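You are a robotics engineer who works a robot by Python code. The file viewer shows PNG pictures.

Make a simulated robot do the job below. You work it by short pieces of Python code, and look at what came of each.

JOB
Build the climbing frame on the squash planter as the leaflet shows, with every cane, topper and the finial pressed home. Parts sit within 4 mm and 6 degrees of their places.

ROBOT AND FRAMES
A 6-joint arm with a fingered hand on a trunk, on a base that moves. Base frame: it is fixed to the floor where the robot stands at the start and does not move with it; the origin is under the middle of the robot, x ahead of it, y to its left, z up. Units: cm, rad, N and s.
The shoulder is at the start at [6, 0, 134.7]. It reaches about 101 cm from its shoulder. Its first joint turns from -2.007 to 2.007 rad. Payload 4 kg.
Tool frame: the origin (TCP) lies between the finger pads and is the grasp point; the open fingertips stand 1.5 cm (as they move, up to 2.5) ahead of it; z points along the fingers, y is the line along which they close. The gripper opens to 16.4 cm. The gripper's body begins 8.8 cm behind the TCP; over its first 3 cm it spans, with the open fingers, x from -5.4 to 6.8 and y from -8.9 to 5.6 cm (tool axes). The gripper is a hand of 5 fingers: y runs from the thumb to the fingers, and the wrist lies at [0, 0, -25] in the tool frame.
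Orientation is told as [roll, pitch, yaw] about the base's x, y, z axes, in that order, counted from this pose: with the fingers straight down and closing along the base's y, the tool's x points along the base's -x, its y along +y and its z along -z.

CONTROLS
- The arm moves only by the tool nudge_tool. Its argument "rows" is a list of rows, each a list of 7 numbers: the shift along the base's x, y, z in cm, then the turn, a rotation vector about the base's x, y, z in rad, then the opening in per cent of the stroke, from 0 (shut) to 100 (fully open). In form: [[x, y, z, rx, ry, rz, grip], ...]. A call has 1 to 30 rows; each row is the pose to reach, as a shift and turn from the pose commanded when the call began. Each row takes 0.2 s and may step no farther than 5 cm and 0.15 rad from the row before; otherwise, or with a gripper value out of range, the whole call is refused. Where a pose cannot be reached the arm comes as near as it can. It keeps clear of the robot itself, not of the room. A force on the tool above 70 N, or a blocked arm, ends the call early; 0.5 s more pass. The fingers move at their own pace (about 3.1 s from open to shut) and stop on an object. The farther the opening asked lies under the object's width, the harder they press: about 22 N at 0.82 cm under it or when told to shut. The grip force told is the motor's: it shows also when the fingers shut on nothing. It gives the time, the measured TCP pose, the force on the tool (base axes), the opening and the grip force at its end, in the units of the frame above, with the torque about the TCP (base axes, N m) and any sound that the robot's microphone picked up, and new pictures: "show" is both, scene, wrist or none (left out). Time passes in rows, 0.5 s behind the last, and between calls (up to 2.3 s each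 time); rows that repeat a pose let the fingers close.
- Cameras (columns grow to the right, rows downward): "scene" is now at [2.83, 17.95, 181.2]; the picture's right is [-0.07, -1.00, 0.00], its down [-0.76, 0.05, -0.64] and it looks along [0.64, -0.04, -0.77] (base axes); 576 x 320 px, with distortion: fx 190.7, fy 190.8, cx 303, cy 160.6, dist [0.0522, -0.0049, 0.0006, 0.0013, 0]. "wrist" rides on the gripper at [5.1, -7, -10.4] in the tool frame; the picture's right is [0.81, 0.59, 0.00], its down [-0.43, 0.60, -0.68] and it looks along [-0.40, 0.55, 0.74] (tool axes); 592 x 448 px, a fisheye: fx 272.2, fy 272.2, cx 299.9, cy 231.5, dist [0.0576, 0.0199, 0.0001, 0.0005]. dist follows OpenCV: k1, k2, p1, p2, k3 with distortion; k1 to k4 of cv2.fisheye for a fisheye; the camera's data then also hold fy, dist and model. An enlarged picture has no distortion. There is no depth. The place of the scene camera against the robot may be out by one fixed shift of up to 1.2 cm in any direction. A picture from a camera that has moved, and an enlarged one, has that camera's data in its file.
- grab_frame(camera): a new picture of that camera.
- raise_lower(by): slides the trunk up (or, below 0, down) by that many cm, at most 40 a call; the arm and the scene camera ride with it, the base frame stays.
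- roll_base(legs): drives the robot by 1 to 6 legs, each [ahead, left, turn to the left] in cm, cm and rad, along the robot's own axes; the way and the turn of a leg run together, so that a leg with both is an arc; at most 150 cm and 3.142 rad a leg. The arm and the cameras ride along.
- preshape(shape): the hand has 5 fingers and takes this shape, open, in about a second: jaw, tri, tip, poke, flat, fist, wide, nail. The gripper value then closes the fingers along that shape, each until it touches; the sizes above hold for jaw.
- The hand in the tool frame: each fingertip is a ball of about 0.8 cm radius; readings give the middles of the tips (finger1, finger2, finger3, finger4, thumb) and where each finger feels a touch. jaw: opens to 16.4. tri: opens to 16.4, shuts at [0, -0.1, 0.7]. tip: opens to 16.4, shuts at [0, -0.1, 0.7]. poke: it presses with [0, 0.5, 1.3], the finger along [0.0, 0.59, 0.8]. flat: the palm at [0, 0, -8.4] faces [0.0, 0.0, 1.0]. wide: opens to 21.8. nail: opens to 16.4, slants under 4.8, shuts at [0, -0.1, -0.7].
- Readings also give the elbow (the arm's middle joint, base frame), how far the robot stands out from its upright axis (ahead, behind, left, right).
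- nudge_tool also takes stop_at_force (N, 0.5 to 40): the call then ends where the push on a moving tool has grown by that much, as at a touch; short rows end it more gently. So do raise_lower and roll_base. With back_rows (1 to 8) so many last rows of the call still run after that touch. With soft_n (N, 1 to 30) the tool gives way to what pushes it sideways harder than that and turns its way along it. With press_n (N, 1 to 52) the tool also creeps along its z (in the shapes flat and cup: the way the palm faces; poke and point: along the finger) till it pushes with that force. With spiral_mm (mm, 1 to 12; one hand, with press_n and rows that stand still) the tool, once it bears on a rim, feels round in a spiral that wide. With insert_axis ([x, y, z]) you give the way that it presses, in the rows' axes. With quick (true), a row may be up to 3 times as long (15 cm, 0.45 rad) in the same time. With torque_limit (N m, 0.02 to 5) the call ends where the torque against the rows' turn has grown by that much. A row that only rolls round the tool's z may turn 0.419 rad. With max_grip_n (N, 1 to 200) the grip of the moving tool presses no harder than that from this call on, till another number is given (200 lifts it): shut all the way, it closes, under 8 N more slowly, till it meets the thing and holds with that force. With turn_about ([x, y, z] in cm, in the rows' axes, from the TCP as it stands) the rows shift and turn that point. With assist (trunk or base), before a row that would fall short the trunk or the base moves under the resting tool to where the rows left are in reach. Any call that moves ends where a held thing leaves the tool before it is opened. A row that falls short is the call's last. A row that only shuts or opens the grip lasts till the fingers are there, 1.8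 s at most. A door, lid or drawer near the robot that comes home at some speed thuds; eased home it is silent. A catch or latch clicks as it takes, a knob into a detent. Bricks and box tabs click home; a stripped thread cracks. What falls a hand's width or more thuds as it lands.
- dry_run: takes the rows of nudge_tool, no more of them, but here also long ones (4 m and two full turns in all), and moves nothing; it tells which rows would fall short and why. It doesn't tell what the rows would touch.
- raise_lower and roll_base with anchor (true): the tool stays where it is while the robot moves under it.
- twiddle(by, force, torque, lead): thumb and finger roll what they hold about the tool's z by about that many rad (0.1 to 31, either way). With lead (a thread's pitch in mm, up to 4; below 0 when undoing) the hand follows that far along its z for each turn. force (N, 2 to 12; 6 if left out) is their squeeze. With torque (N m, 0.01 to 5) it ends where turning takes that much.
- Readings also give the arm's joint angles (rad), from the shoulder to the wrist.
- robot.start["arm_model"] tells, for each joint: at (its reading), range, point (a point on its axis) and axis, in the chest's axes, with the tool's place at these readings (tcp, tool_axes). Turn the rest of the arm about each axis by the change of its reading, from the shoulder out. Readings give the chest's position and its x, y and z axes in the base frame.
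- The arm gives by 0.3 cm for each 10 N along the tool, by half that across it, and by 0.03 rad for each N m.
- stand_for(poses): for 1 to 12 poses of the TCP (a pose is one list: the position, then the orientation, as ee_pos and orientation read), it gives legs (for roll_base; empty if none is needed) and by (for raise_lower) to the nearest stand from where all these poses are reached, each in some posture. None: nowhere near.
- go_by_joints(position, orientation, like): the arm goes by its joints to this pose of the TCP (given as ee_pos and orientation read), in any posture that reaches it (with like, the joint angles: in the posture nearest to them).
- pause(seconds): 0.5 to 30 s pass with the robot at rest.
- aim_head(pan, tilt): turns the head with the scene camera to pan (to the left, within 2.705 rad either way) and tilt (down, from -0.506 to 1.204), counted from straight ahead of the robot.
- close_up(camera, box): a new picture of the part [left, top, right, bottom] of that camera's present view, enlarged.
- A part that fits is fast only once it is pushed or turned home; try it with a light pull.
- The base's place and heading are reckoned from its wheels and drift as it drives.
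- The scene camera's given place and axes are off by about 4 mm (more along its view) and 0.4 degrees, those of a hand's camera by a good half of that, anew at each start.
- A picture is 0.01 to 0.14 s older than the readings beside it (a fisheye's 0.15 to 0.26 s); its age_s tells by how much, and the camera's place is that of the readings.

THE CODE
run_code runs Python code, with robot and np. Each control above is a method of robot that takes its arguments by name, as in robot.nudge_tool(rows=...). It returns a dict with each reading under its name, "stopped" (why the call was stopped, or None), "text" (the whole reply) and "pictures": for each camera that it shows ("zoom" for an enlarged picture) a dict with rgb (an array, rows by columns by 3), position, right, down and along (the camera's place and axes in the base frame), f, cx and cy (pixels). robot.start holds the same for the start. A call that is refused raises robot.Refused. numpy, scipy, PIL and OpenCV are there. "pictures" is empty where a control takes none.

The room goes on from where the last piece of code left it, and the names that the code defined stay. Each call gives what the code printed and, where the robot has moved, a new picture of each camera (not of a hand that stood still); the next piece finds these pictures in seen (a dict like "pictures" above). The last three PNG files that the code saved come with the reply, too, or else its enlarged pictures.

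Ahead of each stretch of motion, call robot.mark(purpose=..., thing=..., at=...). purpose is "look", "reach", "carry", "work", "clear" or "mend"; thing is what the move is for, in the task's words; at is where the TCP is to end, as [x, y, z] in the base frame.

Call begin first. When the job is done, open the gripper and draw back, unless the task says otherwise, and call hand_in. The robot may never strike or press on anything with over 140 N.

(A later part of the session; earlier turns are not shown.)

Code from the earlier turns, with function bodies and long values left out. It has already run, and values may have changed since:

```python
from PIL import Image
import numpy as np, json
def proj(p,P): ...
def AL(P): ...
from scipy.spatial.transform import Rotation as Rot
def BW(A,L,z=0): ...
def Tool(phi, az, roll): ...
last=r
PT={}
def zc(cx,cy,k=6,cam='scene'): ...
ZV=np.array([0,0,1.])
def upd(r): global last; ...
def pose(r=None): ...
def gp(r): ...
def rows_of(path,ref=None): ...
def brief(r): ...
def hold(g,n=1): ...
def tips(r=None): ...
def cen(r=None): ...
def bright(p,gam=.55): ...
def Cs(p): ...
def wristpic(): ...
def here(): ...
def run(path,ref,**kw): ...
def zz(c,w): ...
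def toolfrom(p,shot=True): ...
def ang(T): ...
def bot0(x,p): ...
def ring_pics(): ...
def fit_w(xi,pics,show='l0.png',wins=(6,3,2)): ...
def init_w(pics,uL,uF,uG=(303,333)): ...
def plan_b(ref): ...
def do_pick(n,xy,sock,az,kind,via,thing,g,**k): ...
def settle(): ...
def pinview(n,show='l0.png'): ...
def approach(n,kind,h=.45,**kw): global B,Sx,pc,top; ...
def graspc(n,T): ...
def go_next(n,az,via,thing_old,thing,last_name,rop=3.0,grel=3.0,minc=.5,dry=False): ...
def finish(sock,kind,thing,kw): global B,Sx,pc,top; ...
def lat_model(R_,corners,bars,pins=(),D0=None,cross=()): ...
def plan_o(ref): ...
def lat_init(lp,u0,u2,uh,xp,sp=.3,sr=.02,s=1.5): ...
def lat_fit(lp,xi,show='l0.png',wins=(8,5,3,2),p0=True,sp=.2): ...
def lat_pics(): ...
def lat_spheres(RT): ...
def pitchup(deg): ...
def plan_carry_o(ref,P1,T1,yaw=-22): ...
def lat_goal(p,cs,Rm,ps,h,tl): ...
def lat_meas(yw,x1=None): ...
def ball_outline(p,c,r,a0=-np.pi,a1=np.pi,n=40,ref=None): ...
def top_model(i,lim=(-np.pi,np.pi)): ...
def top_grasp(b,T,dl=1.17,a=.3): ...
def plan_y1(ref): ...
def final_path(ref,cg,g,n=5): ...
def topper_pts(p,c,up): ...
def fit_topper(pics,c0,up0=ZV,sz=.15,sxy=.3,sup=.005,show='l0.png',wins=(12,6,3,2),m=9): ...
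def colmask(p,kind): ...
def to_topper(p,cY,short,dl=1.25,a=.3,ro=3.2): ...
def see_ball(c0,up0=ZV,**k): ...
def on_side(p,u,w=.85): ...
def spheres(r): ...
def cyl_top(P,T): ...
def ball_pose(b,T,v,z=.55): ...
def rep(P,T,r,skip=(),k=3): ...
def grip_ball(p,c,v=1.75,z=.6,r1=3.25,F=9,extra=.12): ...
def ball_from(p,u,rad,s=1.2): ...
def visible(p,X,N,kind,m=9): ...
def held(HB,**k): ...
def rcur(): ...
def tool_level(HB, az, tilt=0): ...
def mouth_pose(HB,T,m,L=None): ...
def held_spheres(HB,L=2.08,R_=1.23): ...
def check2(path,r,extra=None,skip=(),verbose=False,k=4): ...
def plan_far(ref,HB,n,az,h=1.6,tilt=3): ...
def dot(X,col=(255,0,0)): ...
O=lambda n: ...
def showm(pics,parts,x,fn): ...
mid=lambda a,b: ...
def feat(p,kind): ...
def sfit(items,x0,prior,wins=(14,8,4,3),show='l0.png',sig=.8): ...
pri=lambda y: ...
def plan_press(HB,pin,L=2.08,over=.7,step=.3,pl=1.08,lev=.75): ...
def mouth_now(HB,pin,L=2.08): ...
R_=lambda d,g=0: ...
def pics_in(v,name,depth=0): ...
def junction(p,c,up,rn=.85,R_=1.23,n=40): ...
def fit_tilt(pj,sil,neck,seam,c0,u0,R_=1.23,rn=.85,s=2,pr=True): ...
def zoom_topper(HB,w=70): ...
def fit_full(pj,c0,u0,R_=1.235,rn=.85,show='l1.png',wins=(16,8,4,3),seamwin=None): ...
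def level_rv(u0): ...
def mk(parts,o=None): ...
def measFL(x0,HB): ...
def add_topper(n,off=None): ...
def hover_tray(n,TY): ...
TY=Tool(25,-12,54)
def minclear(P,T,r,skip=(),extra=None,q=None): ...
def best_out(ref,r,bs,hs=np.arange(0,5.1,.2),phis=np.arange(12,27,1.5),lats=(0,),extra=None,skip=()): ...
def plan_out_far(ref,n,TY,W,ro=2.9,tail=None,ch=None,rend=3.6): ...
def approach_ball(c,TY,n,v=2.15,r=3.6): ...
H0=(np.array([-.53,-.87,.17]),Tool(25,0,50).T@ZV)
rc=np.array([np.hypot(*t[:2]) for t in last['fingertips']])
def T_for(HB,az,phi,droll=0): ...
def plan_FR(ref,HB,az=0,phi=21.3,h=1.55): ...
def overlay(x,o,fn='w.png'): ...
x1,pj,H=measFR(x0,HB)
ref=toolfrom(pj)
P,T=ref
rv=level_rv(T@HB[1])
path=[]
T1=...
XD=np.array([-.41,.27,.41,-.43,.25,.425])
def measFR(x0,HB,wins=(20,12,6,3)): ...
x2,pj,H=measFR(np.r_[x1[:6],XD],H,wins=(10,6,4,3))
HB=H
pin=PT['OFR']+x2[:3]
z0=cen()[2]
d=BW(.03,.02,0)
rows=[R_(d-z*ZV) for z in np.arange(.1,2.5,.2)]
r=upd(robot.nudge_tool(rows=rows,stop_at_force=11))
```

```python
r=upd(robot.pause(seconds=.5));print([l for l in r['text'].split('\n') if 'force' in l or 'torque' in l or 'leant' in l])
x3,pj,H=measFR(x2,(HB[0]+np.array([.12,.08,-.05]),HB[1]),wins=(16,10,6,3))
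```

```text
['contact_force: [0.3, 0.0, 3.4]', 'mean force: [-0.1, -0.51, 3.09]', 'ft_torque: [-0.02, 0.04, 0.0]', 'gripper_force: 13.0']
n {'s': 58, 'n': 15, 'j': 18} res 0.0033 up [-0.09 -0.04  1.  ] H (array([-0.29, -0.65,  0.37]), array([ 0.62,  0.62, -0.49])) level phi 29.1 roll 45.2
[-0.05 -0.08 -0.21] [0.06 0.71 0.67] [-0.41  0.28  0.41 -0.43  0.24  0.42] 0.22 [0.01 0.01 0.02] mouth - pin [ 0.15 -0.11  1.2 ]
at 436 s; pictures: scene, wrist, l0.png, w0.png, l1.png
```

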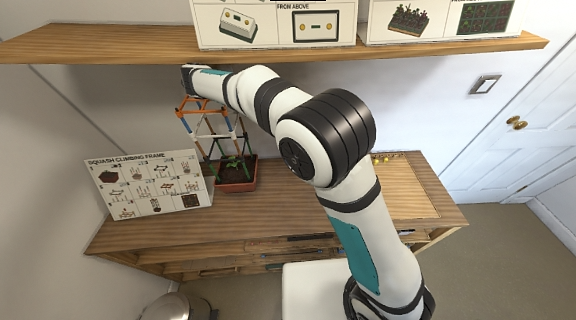

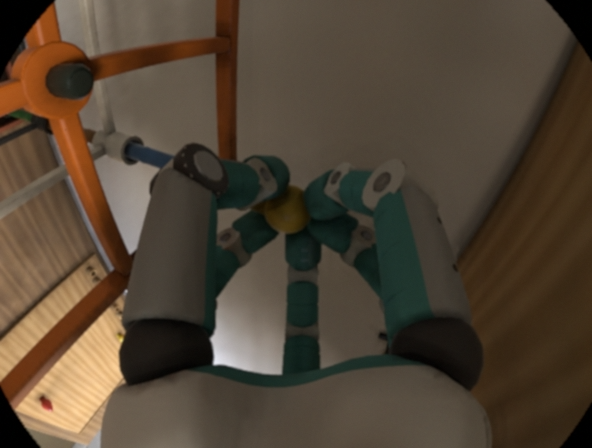

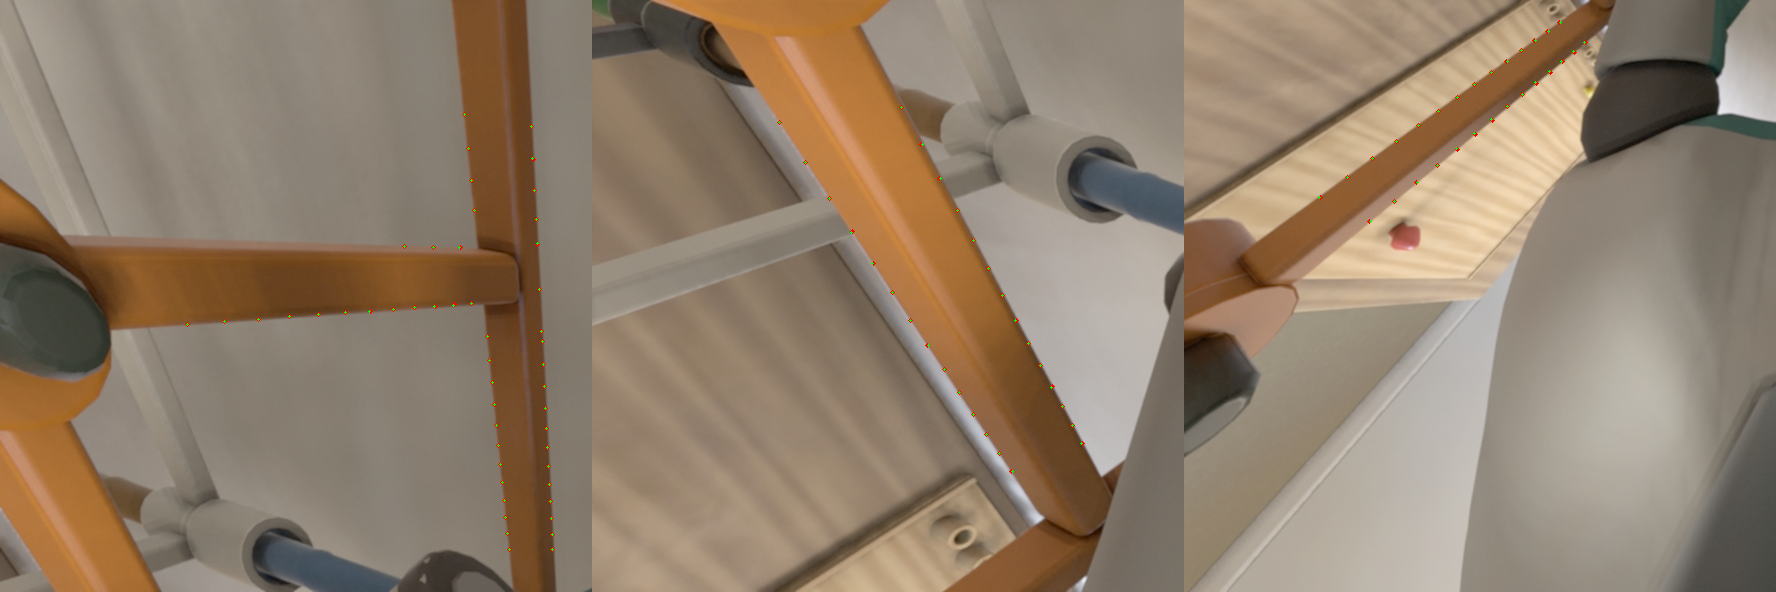

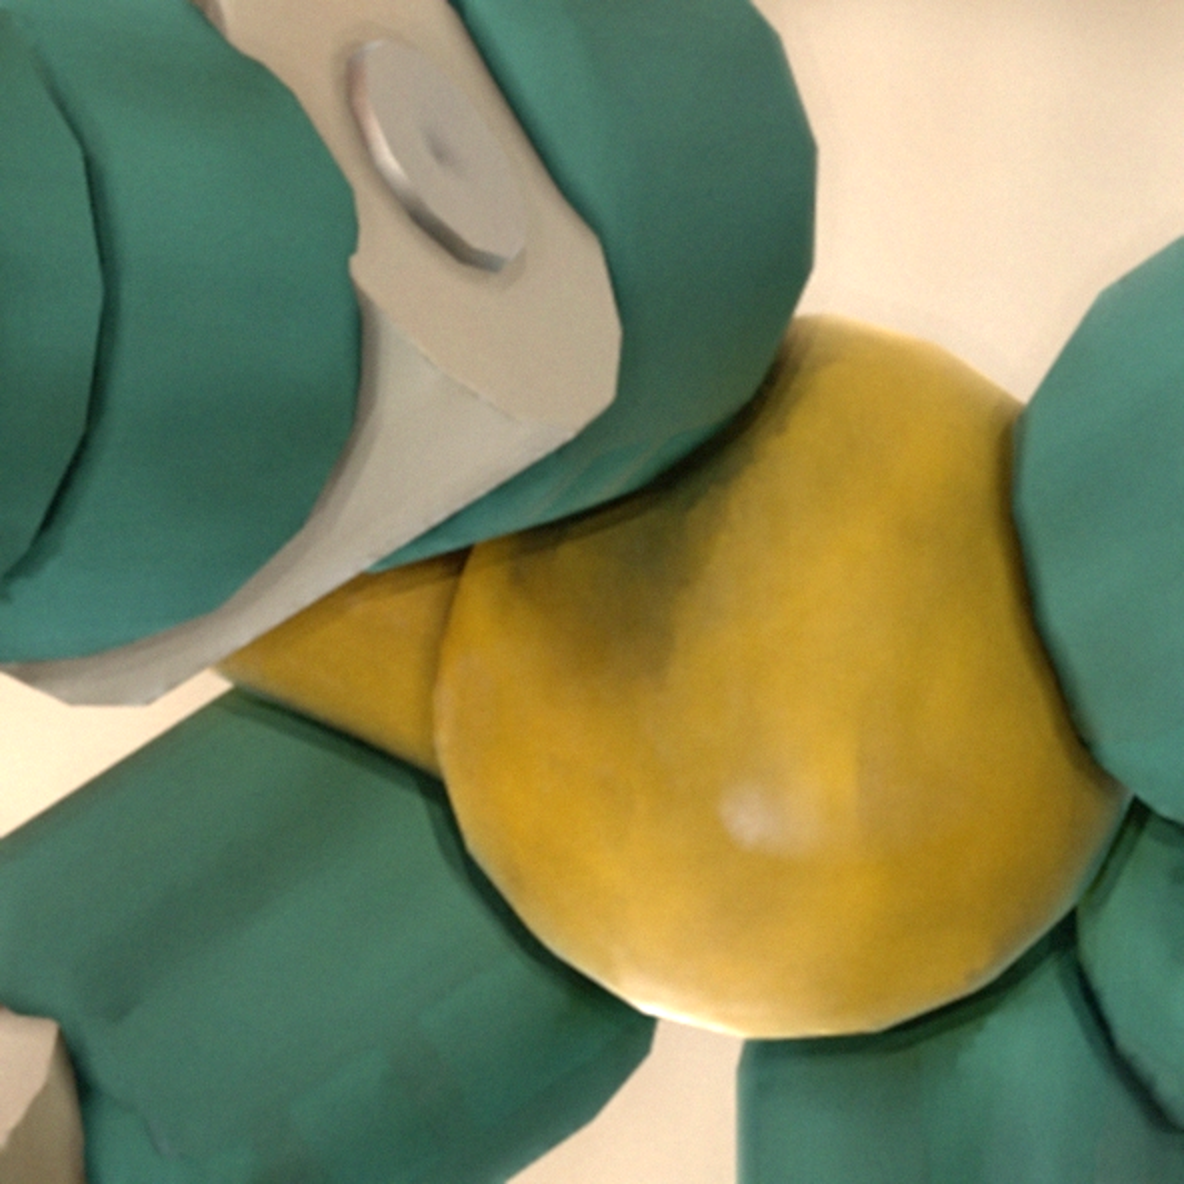

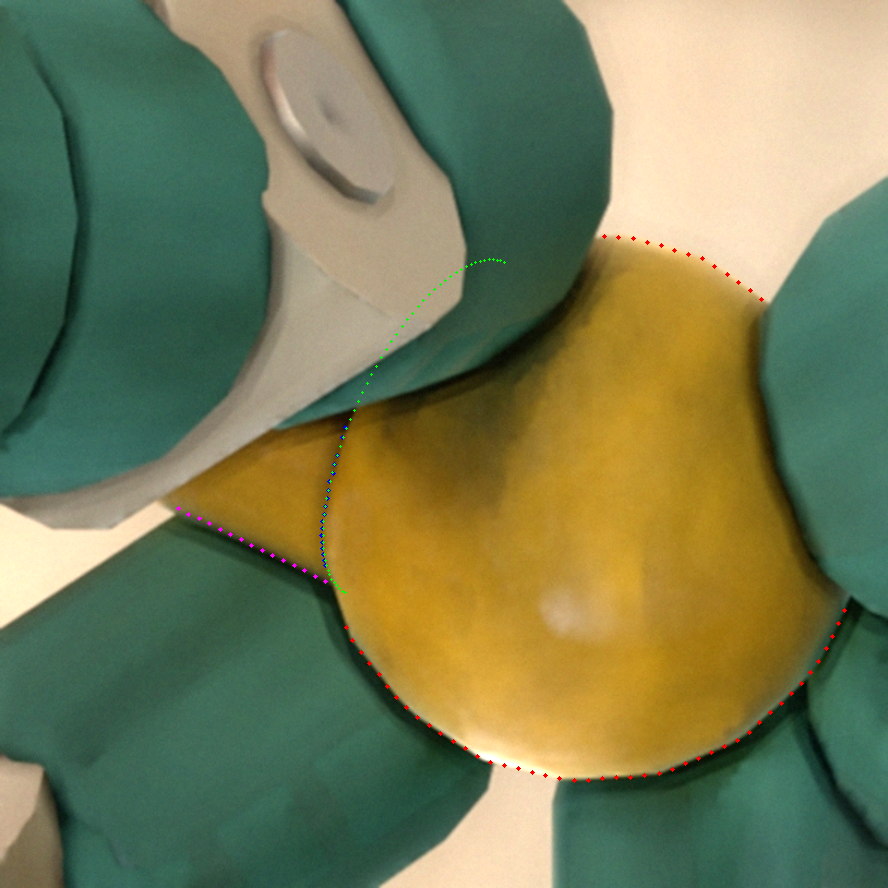

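```python
HB=(H[0]-np.array([.12,.1,0]),H[1]);pin=PT['OFR']+x3[:3]+BW(0,.05,0)
ref=toolfrom(pj);P,T=ref;ph,az=ang(T);T1=T_for(HB,az,22.4,-.5);print(ph,az)
P1=mouth_pose(HB,T1,pin+1.42*ZV+BW(-.06,.02,0))
path=[(P+(P1-P)*np.array([.5,.5,1]),T1,0),(P1,T1,0)]
print(np.round(rows_of(path,ref),3),AL(P1-P));check2(path,rc,None,verbose=True)
robot.mark(purpose='mend',thing='yellow topper',at=P1.tolist())
run(path,ref);settle();print([l for l in last['text'].split('\n') if 'force' in l or 'torque' in l or 'leant' in l])
x4,pj,H=measFR(x3,HB,wins=(16,10,6,3))
```

```text
24.1 -0.4
[[-0.17  0.08  0.37 -0.02 -0.04  0.01  0.  ]
 [-0.33  0.16  0.37 -0.02 -0.04  0.01  0.  ]] [-0.23  0.29  0.37]
0 [ 91.54  31.8  136.76] [-0.71  0.48  1.38  1.84 -0.68 -0.8 ] [(0.4, 'shelf'), (0.5, 'cyl'), (0.8, 'LpFR')]
1 [ 91.42  31.94 136.76] [-0.72  0.48  1.38  1.84 -0.69 -0.8 ] [(0.4, 'shelf'), (0.5, 'cyl'), (0.7, 'LpFR')]
rows 2 max dq 0.05 ik 0.0 [('shelf', (0.37, 0)), ('cyl', (0.47, 0)), ('LpFR', (0.7, 1)), ('Lc3', (1.35, 1))]
t 436.4 stopped None tipsC [ 91.45  32.05 136.84] F(A,L,z) [0.4  0.14 0.5 ] w 3.61 gf 9.0 q [-0.72  0.47  1.39  1.83 -0.68 -0.78]
    touch: [[0.79, -0.48, 0.06], -, -, [-1.48, -0.64, 0.4], [-0.1, -1.89, 0.64]]
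    joints allow a turn about the tool's z of: [3.665, -2.094]
['contact_force: [0.3, -0.5, 0.0]', 'mean force: [-0.02, -0.04, -0.03]', 'ft_torque: [0.04, 0.05, 0.01]', 'gripper_force: 9.1']
n {'s': 59, 'n': 16, 'j': 19} res 0.0025 up [-0.12 -0.    0.99] H (array([-0.31, -0.72,  0.43]), array([ 0.62,  0.61, -0.49])) level phi 29.2 roll 44.7
[ 0.15 -0.01 -0.16] [0.08 0.15 1.05] [-0.41  0.28  0.41 -0.43  0.24  0.42] 0.22 [0.01 0.01 0.02] mouth - pin [-0.04  0.12  1.34]
at 437 s; pictures: scene, wrist, l0.png, w0.png, l1.png
```

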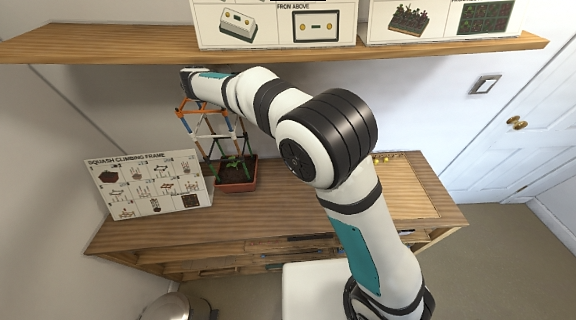

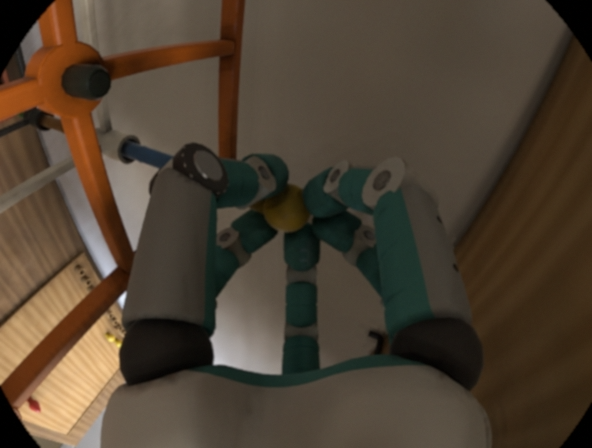

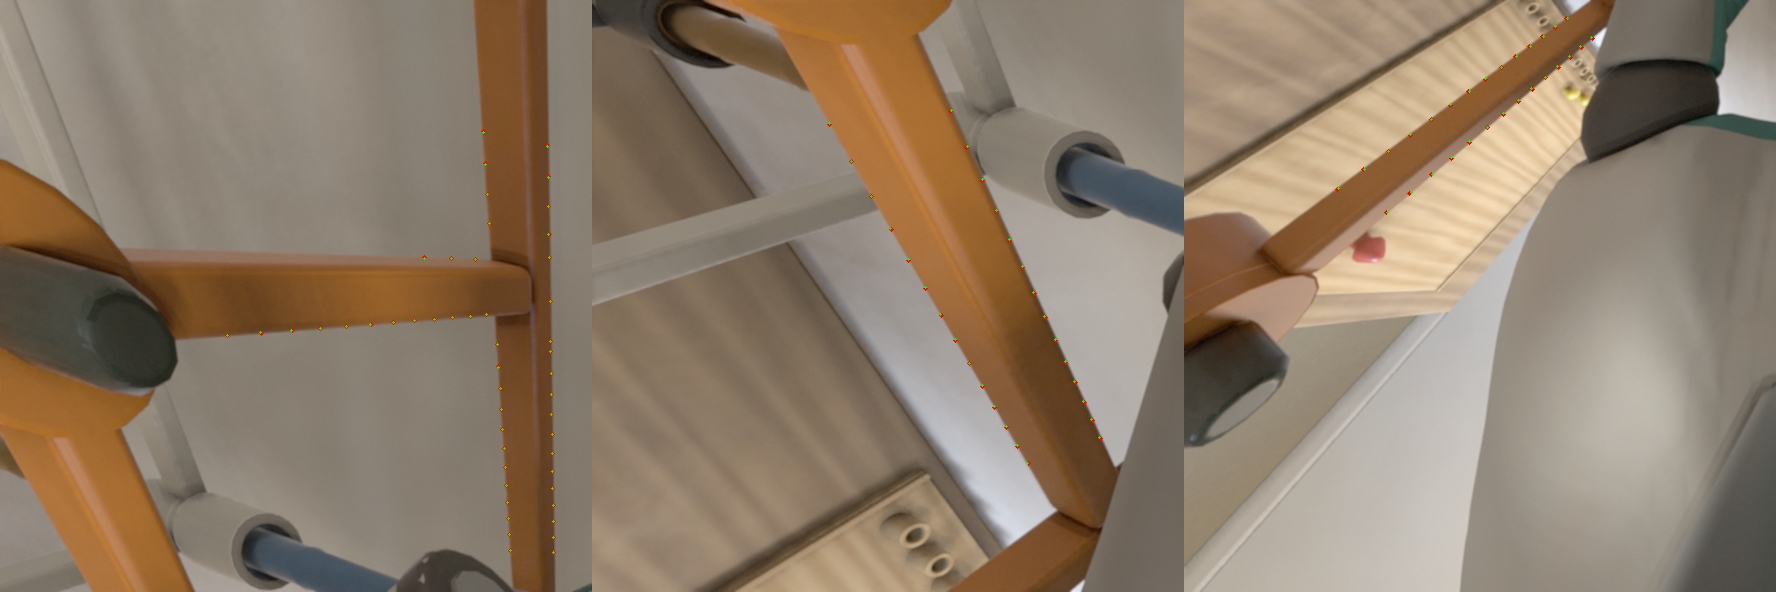

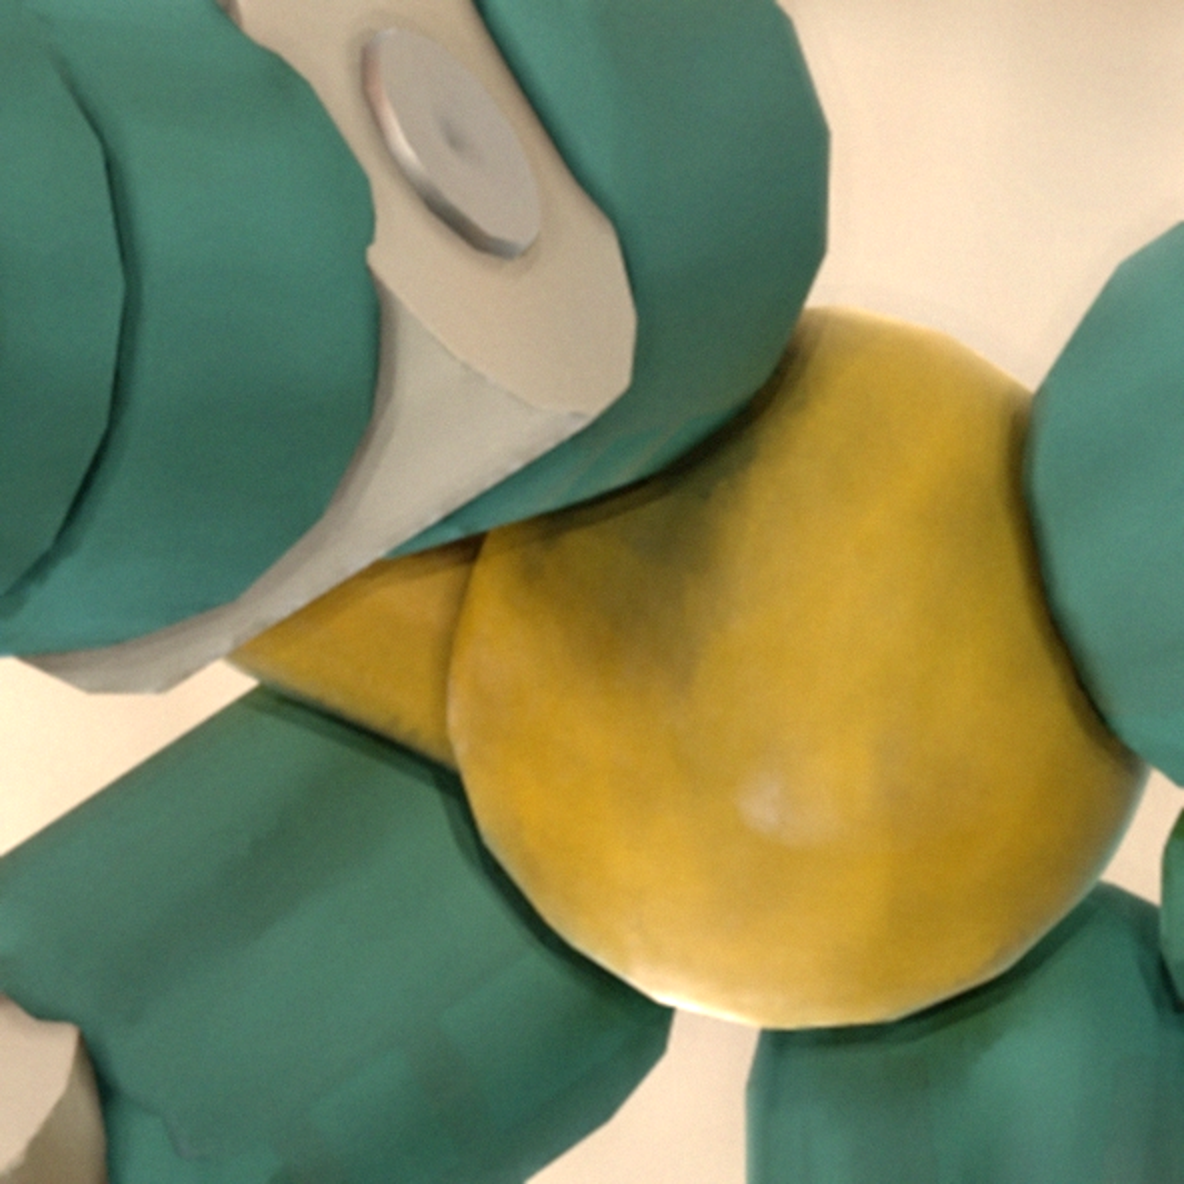

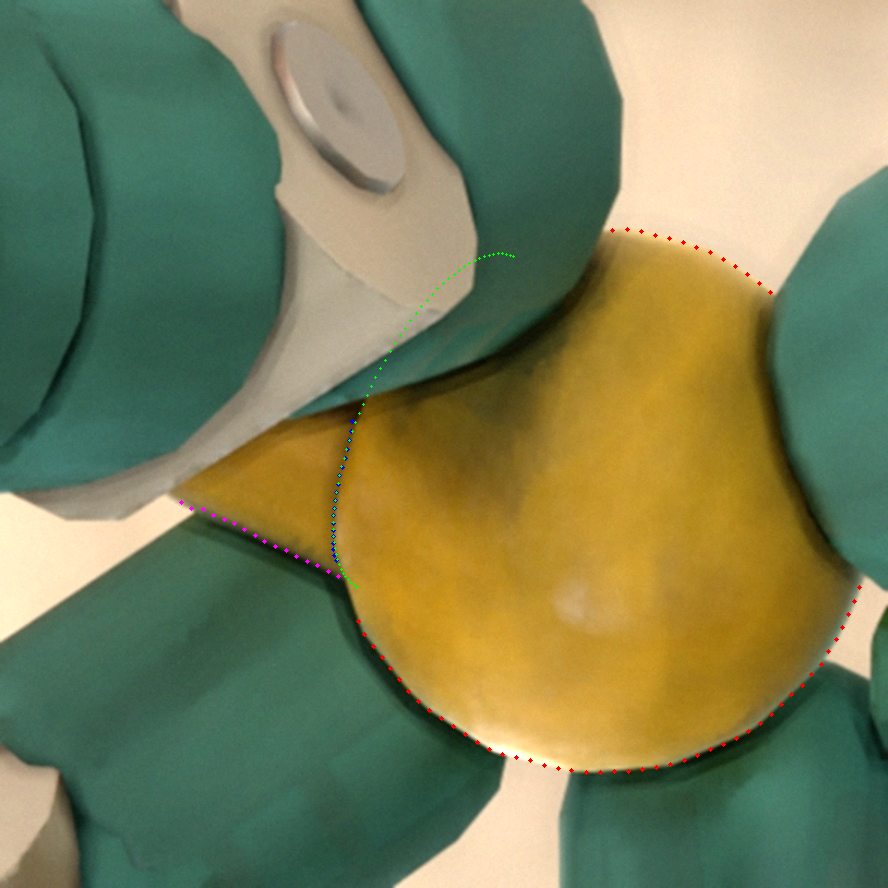

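```python
HB=H;pin=PT['OFR']+x4[:3];z0=cen()[2]
d=BW(-.01,-.08,0)
rows=[R_(d)]+[R_(d-z*ZV) for z in np.arange(.1,2.6,.2)]
robot.mark(purpose='work',thing='yellow topper',at=(pose()[0]-1.35*ZV).tolist())
r=upd(robot.nudge_tool(rows=rows,stop_at_force=11));brief(r);mouth_now(HB,pin);tips();print('went down',z0-cen()[2])
```

```text
t 440.2 stopped stopped in row 14: the force on the tool changed by as much as was asked; the commanded pose now lies on the row's line, as far along as the tool got tipsC [ 91.5   31.92 135.29] F(A,L,z) [ 0.49 -0.12  3.4 ] w 3.57 gf 12.9 q [-0.71  0.48  1.42  1.78 -0.68 -0.72]
    touch: [[0.96, -0.23, 0.11], -, [-0.27, 0.79, 0.08], [-1.46, -0.53, 0.46], [-0.14, -1.77, 0.49]]
    joints allow a turn about the tool's z of: [3.665, -2.269]
    heard: snap
    stopped in row 14: the force on the tool changed by as much as was asked; the commanded pose now lies on the row's line, as far along as the tool got
mouth - pin [-0.06  0.03 -0.04] up [-0.13 -0.01  0.99]
r [1.45 1.27 1.34 2.08 2.34] rel(A,L,z) [array([-0.32,  1.1 ,  1.15]), array([-0.2 , -0.27,  1.42]), array([-0.48, -1.32,  0.46]), array([-0.93, -1.17, -1.48]), array([-0.75,  1.67, -1.47])]
went down 1.5576931129500338
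at 440 s; pictures: scene, wrist
```

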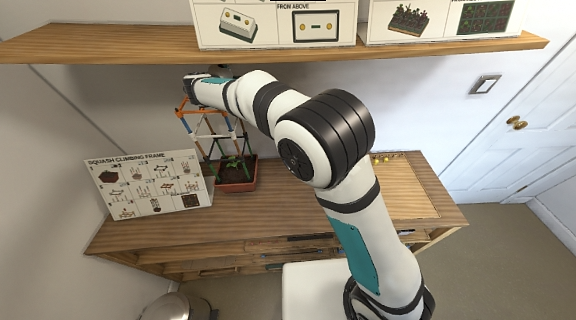

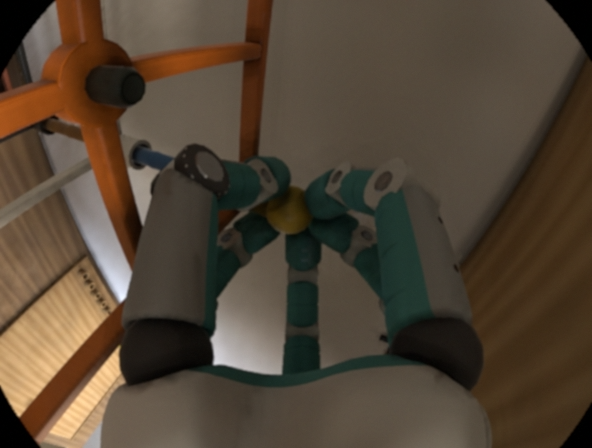

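```python
Hs=(HB[0]+np.array([.06,.1,-.03]),HB[1])
pj=zoom_topper(Hs,78);P,T=toolfrom(pj);c,u,H=fit_full(pj,P+T@Hs[0],(T@HB[1]+ZV)/np.linalg.norm(T@HB[1]+ZV),wins=(12,8,4,3))
print('ball - map',AL(c-PT['OFR']));add_topper('FR',c-2.08*ZV-PT['OFR'])
ref=here()
W=[(0,0,.15,0,2.95),(.6,0,.45,0,2.95),(1.8,-.1,1.05,21.8,2.95),(3.4,-1.0,1.75,20.5,2.95),(4.8,-3.2,2.0,20,2.95),(5.6,-6.8,1.9,20,2.95)]
path=plan_out_far(ref,'y4',TY,W,tail=[BW(85.6,19,136.5),BW(84.5,-8,117)])
print([round(float(np.linalg.norm(b[0]-a_[0])),1) for a_,b in zip(path,path[1:])]);check2(path,None,verbose=True)
```

```text
n {'s': 58, 'n': 16, 'j': 20} res 0.0032 up [-0.07 -0.01  1.  ] H (array([-0.25, -0.57,  0.38]), array([ 0.64,  0.63, -0.44])) level phi 26.1 roll 44.4
ball - map [-0.26  0.02  1.89]
[0.7, 1.3, 2.0, 2.6, 3.7, 4.8, 4.8, 4.8, 4.8, 4.8, 4.8, 4.8, 4.8, 4.8, 4.8, 4.8, 4.8, 4.8, 4.8, 4.8, 3.7, 2.5, 1.2]
0 [ 91.46  31.95 135.37] [-0.72  0.49  1.41  1.79 -0.68 -0.73] [(-0.1, 'Lb2'), (-0.0, 'tnFR'), (0.1, 'Lc3')]
1 [ 90.86  31.96 135.67] [-0.72  0.47  1.42  1.79 -0.68 -0.73] [(-0.0, 'Lc3'), (0.2, 'tFR'), (0.2, 'tnFR')]
2 [ 89.66  31.86 136.27] [-0.74  0.44  1.46  1.78 -0.69 -0.71] [(0.3, 'Lc3'), (0.6, 'tFR'), (0.9, 'Lb3')]
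3 [ 88.05  30.96 136.97] [-0.75  0.38  1.53  1.72 -0.7  -0.65] [(0.6, 'cyl'), (0.9, 'Lc3'), (1.5, 'Lb3')]
4 [ 86.65  28.77 137.22] [-0.73  0.31  1.63  1.68 -0.69 -0.6 ] [(0.5, 'cyl'), (1.2, 'Lb3'), (1.3, 'Lc3')]
5 [ 85.84  25.17 137.12] [-0.69  0.23  1.74  1.63 -0.65 -0.56] [(0.8, 'cyl'), (1.6, 'shelf'), (2.2, 'Lb3')]
6 [ 85.66  20.56 135.83] [-0.62  0.17  1.86  1.52 -0.58 -0.47] [(2.0, 'cyl'), (2.9, 'shelf'), (4.1, 'LpNR')]
7 [ 85.48  16.24 133.72] [-0.55  0.12  1.97  1.37 -0.53 -0.33] [(4.1, 'cyl'), (5.0, 'shelf'), (6.1, 'LpNR')]
8 [ 85.32  12.1  131.25] [-0.47  0.1   2.06  1.2  -0.49 -0.18] [(6.5, 'cyl'), (7.4, 'shelf'), (9.0, 'LsNR')]
9 [ 85.16   8.14 128.62] [-0.39  0.1   2.14  1.   -0.47 -0.01] [(9.0, 'cyl'), (9.9, 'shelf'), (11.4, 'wall')]
10 [ 85.     4.22 125.82] [-0.31  0.11  2.2   0.79 -0.47  0.17] [(11.5, 'wall'), (11.7, 'cyl'), (12.7, 'shelf')]
11 [ 84.85   0.37 123.01] [-0.23  0.14  2.25  0.59 -0.49  0.33] [(11.7, 'wall'), (14.4, 'cyl'), (15.2, 'shelf')]
12 [ 84.72  -3.5  120.15] [-0.14  0.18  2.28  0.41 -0.53  0.46] [(11.8, 'wall'), (17.2, 'cyl'), (17.3, 'shelf')]
13 [ 84.59  -7.35 117.25] [-0.05  0.24  2.3   0.26 -0.58  0.56] [(11.8, 'wall'), (18.9, 'shelf'), (20.0, 'cyl')]
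14 [ 84.49 -11.14 114.36] [ 0.03  0.31  2.3   0.13 -0.63  0.63] [(11.9, 'wall'), (19.7, 'shelf'), (22.8, 'cyl')]
15 [ 84.4  -14.94 111.41] [ 0.12  0.38  2.29  0.02 -0.69  0.68] [(11.9, 'wall'), (20.5, 'shelf'), (24.7, 'bench')]
16 [ 84.33 -18.68 108.46] [ 0.21  0.47  2.26 -0.07 -0.74  0.7 ] [(12.0, 'wall'), (20.3, 'shelf'), (21.8, 'bench')]
17 [ 84.29 -22.41 105.41] [ 0.29  0.57  2.22 -0.15 -0.79  0.72] [(11.9, 'wall'), (18.8, 'bench'), (20.4, 'shelf')]
18 [ 84.32 -26.03 102.24] [ 0.36  0.67  2.16 -0.22 -0.83  0.72] [(11.9, 'wall'), (15.7, 'bench'), (17.4, 'y4')]
19 [ 84.42 -29.49  98.97] [ 0.43  0.77  2.08 -0.28 -0.85  0.72] [(11.7, 'wall'), (12.4, 'bench'), (13.0, 'y4')]
20 [ 84.62 -32.85  95.51] [ 0.49  0.88  1.99 -0.34 -0.87  0.73] [(8.9, 'y4'), (9.0, 'bench'), (11.5, 'wall')]
21 [ 84.85 -35.3   92.75] [ 0.54  0.97  1.91 -0.39 -0.88  0.74] [(6.1, 'y4'), (6.2, 'bench'), (9.4, 'y3')]
22 [ 85.03 -36.88  90.84] [ 0.56  1.03  1.84 -0.42 -0.88  0.75] [(4.3, 'bench'), (4.7, 'y4'), (7.5, 'y3')]
23 [ 85.13 -37.6   89.93] [ 0.58  1.06  1.81 -0.43 -0.88  0.75] [(3.4, 'bench'), (4.3, 'y4'), (6.7, 'y3')]
rows 24 max dq 0.21 ik 0.0 [('Lb2', (-0.07, 0)), ('tnFR', (-0.04, 0)), ('Lc3', (-0.02, 1)), ('LsFR', (0.12, 0))]
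at 440 s; pictures: w0.png, l1.png
```

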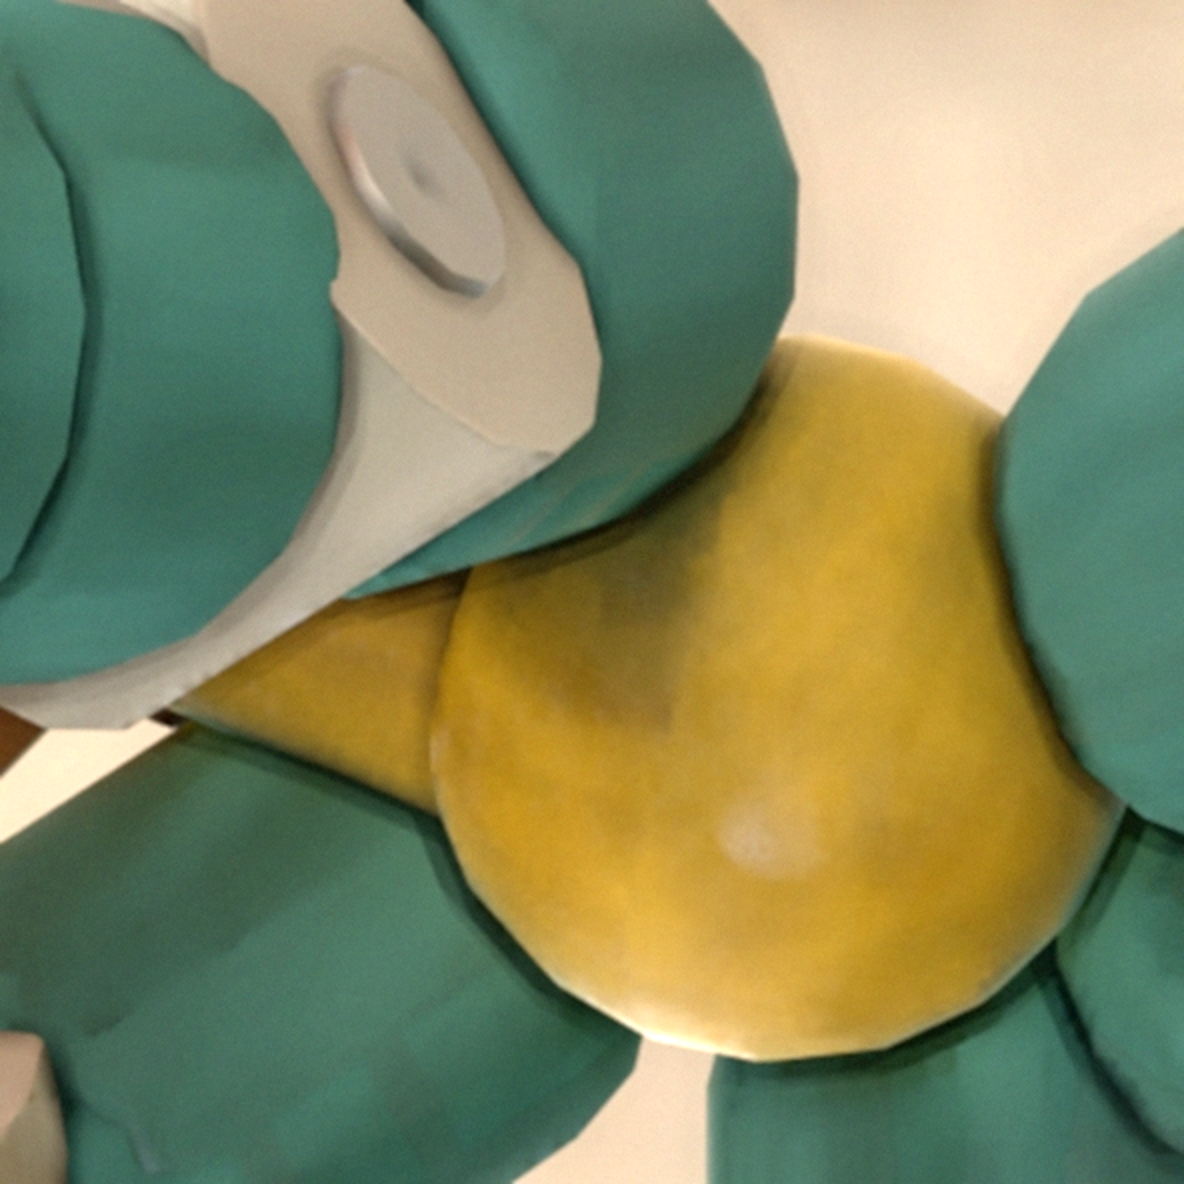

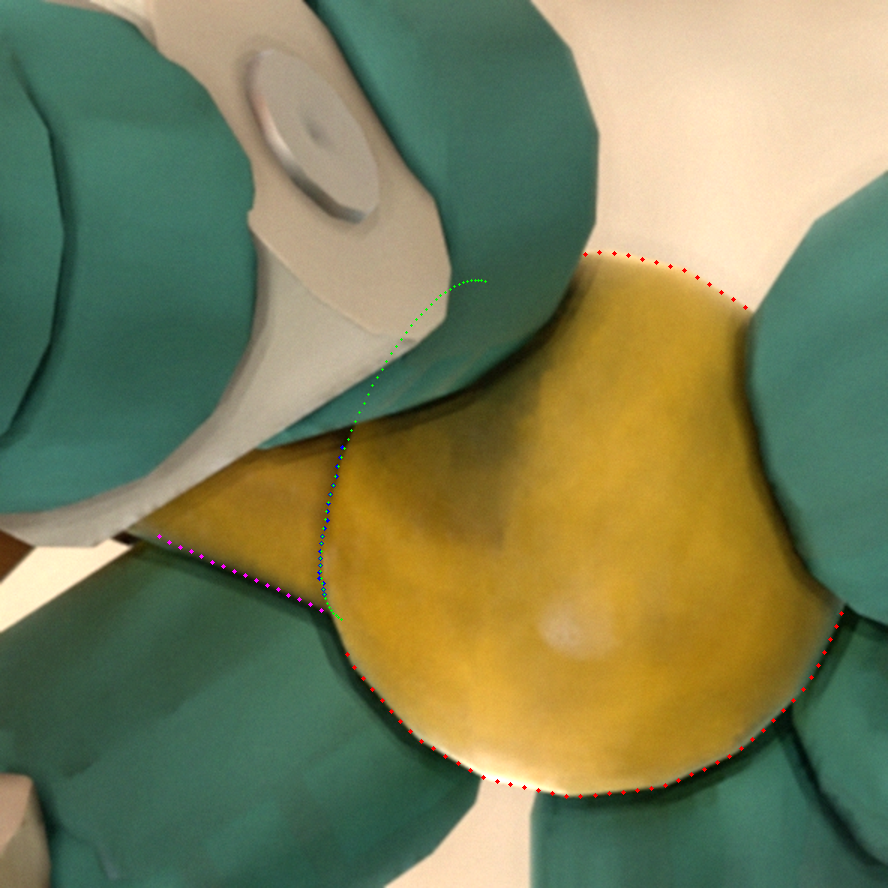

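```python
robot.mark(purpose='clear',thing='yellow topper',at=path[5][0].tolist())
r=upd(robot.nudge_tool(rows=hold(gp(2.95),2)));brief(r);tips()
r=run(path[1:6],ref)
pw=wristpic();z=zz(proj(Cs(pw),PT['OFR']+.8*ZV),110);Image.fromarray(bright(z,.6)['rgb']).save('w0.png')
```

```text
t 441.9 stopped None tipsC [ 91.46  31.85 135.22] F(A,L,z) [0.04 0.09 1.6 ] w 4.37 gf 0.0 q [-0.71  0.48  1.42  1.78 -0.68 -0.73]
    mean force: [0.15, 0.15, 2.41]
    touch: [[0.97, -0.41, 0.12], -, -, -, [-0.51, -3.25, 0.83]]
    joints allow a turn about the tool's z of: [3.665, -2.269]
r [1.77 1.64 1.79 2.4  2.7 ] rel(A,L,z) [array([-0.11,  1.41,  1.2 ]), array([ 0.06, -0.38,  1.7 ]), array([-0.39, -1.74,  0.6 ]), array([-1.08, -1.14, -1.84]), array([-1.  ,  1.94, -1.63])]
t 443.4 stopped None tipsC [ 85.93  25.17 137.09] F(A,L,z) [-0.14  0.18 -0.1 ] w 4.32 gf 0.0 q [-0.69  0.23  1.74  1.63 -0.65 -0.57]
    joints allow a turn about the tool's z of: [3.491, -2.443]
at 443 s; pictures: scene, wrist, w0.png
```

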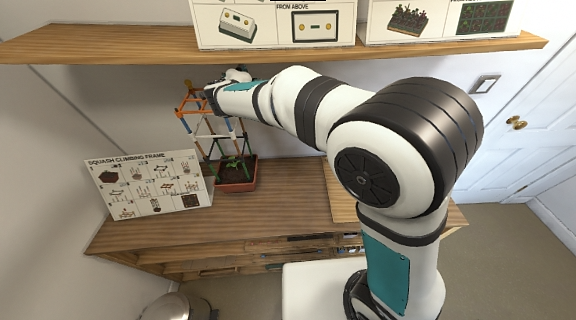

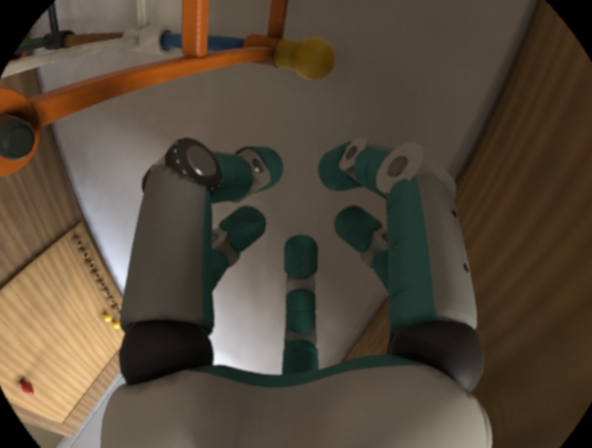

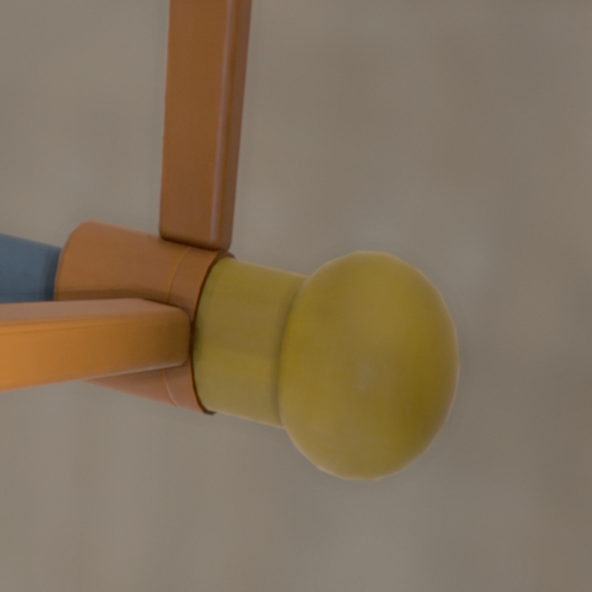

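```python
ref2=(path[5][0],path[5][1])
robot.mark(purpose='reach',thing='yellow topper',at=ball_pose(PT['y4'],TY,2.15).tolist())
r=run(path[6:],ref2);settle()
pw=wristpic();pt=zz(proj(Cs(pw),PT['y4']-.6*ZV),95);c,u=fit_topper([pt],PT['y4'])
z=zc(215,118,3.6);Image.fromarray(bright(z,.8)['rgb']).resize((1152,640),Image.BICUBIC).save('s.png')
```

```text
t 448.2 stopped None tipsC [ 85.27 -37.6   89.74] F(A,L,z) [-0.54  0.03  0.5 ] w 5.69 gf 0.1 q [ 0.57  1.06  1.82 -0.42 -0.88  0.74]
    joints allow a turn about the tool's z of: [2.269, -3.665]
topper seen - start [-0.26  0.01  0.09] up [0. 0. 1.] res 0.21 48
at 449 s; pictures: scene, wrist, l0.png, s.png
```

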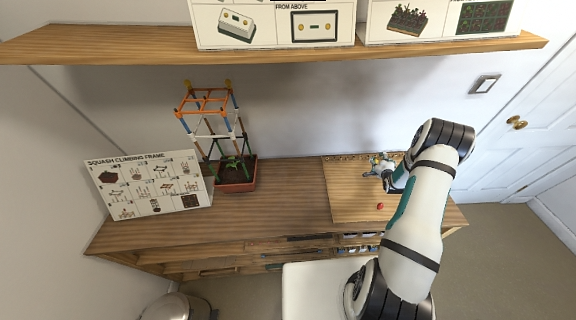

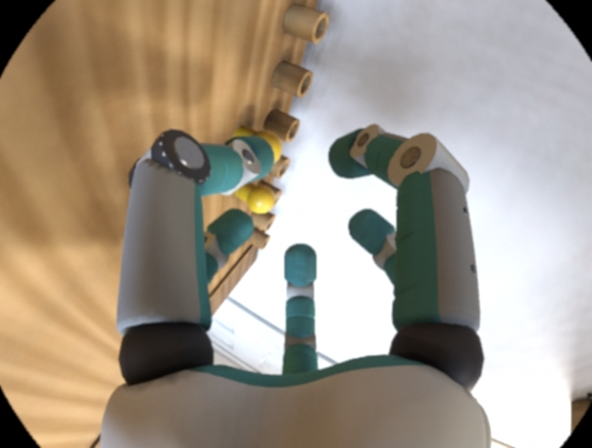

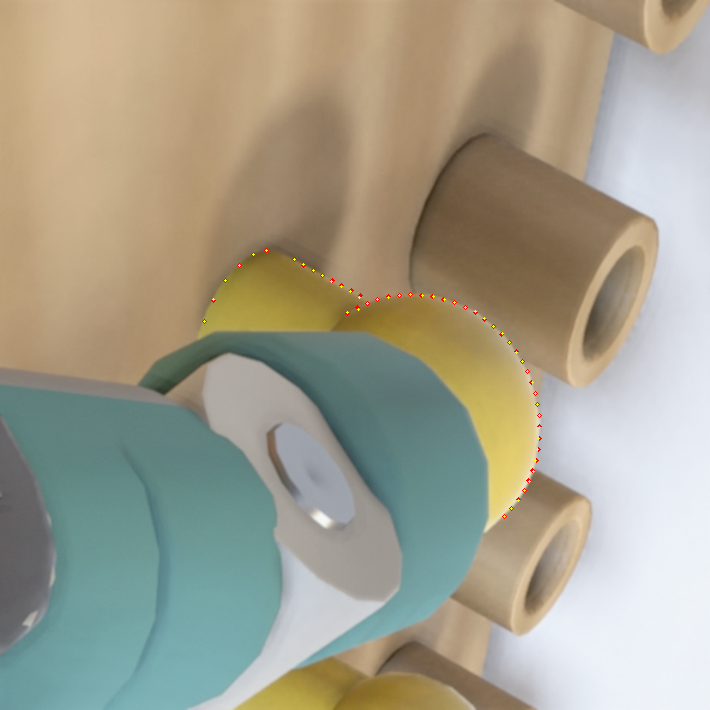

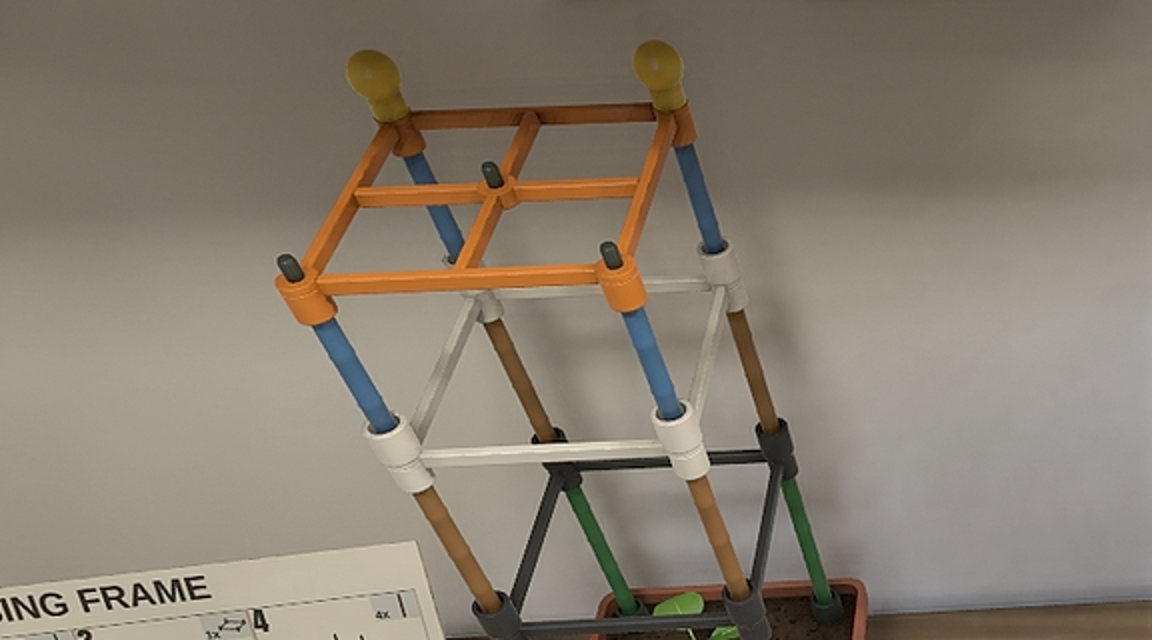

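```python
c=c+BW(.1,0,-.02);PT['y4']=c.copy()
ref,path=approach_ball(c,TY,'y4',v=2.2)
r=run(path,ref);settle();p,c,u=see_ball(c)
```

```text
end tipsC [ 90.17 -38.7   86.84]
rows 5 max dq 0.07 ik 0.0 [('bench', (0.28, 4)), ('y3', (1.75, 4)), ('fin', (5.48, 2)), ('wall', (5.92, 4))]
t 450.1 stopped None tipsC [ 90.43 -38.86  86.87] F(A,L,z) [-0.22 -0.23  0.1 ] w 5.69 gf 0.0 q [ 0.54  1.19  1.6  -0.41 -0.81  0.78]
    joints allow a turn about the tool's z of: [2.094, -3.665]
topper seen - start [ 0.1   0.06 -0.14] up [-0. -0.  1.] res 0.29 62
ball from centre fw,lf,up [-1.07  0.03 -2.08] in tool [-1.34 -1.92  0.6 ]
at 451 s; pictures: scene, wrist, l0.png
```

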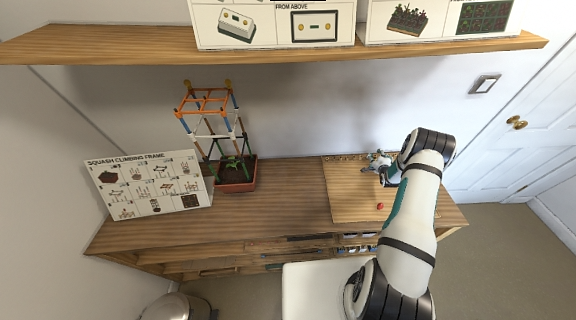

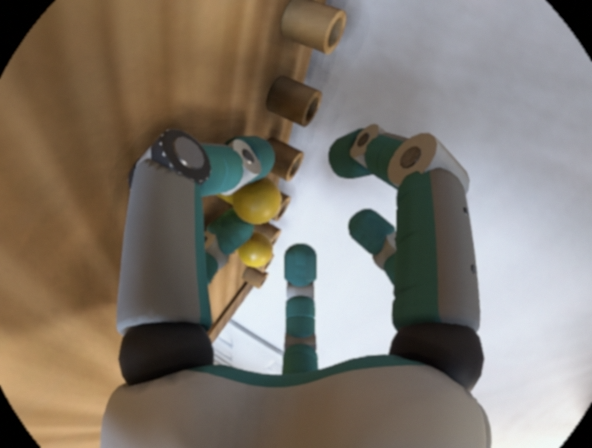

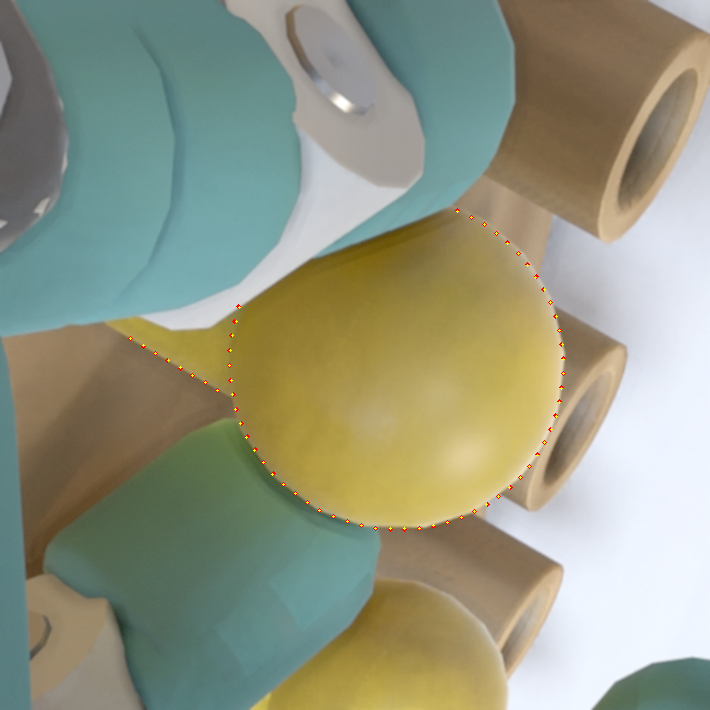

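```python
d=grip_ball(p,c)
assert sum(t is not None and t!='-' for t in last['touch'])>=2, last['touch']
robot.mark(purpose='carry',thing='yellow topper',at=(PT['ONL']+4*ZV).tolist())
rows=hold(0,2)+[R_(z*ZV) for z in (.3,.9,1.8,3.0,4.2)]
r=upd(robot.nudge_tool(rows=rows,max_grip_n=13));brief(r);settle();tips();print(last['fingertips'])
H0=(np.array([-.52,-.85,.3]),Tool(27,0,43).T@ZV)
pj=zoom_topper(H0,80);P,T=toolfrom(pj);c,u,H=fit_full(pj,P+T@H0[0],T@H0[1],wins=(14,8,4,3))
```

```text
corr [-0.23  0.08 -0.54]
t 452.7 stopped None tipsC [ 89.92 -38.65  86.3 ] F(A,L,z) [ 0.17  0.36 -0.3 ] w 2.76 gf 0.1 q [ 0.54  1.2   1.6  -0.41 -0.82  0.77]
    mean force: [0.15, -0.06, 0.28]
    touch: [-, -, -, [-1.85, -0.88, 0.73], -]
    joints allow a turn about the tool's z of: [2.094, -3.665]
r [1.13 1.38 1.18 2.73 3.08] rel(A,L,z) [array([0.37, 0.99, 0.4 ]), array([ 0.58, -0.09,  1.25]), array([-0.02, -1.13,  0.35]), array([-1.23, -1.42, -1.99]), array([-0.63,  2.01, -2.25])]
[[1.1, -0.26, 0.67], [0.83, 1.1, 0.71], [-0.66, 0.98, 0.75], [-2.61, -0.81, 0.72], [0.04, -3.08, 0.71]]
Traceback (most recent call last):
  File "code241", line 2, in <module>
    assert sum(t is not None and t!='-' for t in last['touch'])>=2, last['touch']
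           ^^^^^^^^^^^^^^^^^^^^^^^^^^^^^^^^^^^^^^^^^^^^^^^^^^^^^^^
AssertionError: [None, None, None, [-1.85, -0.88, 0.73], None]
at 453 s; pictures: scene, wrist
```

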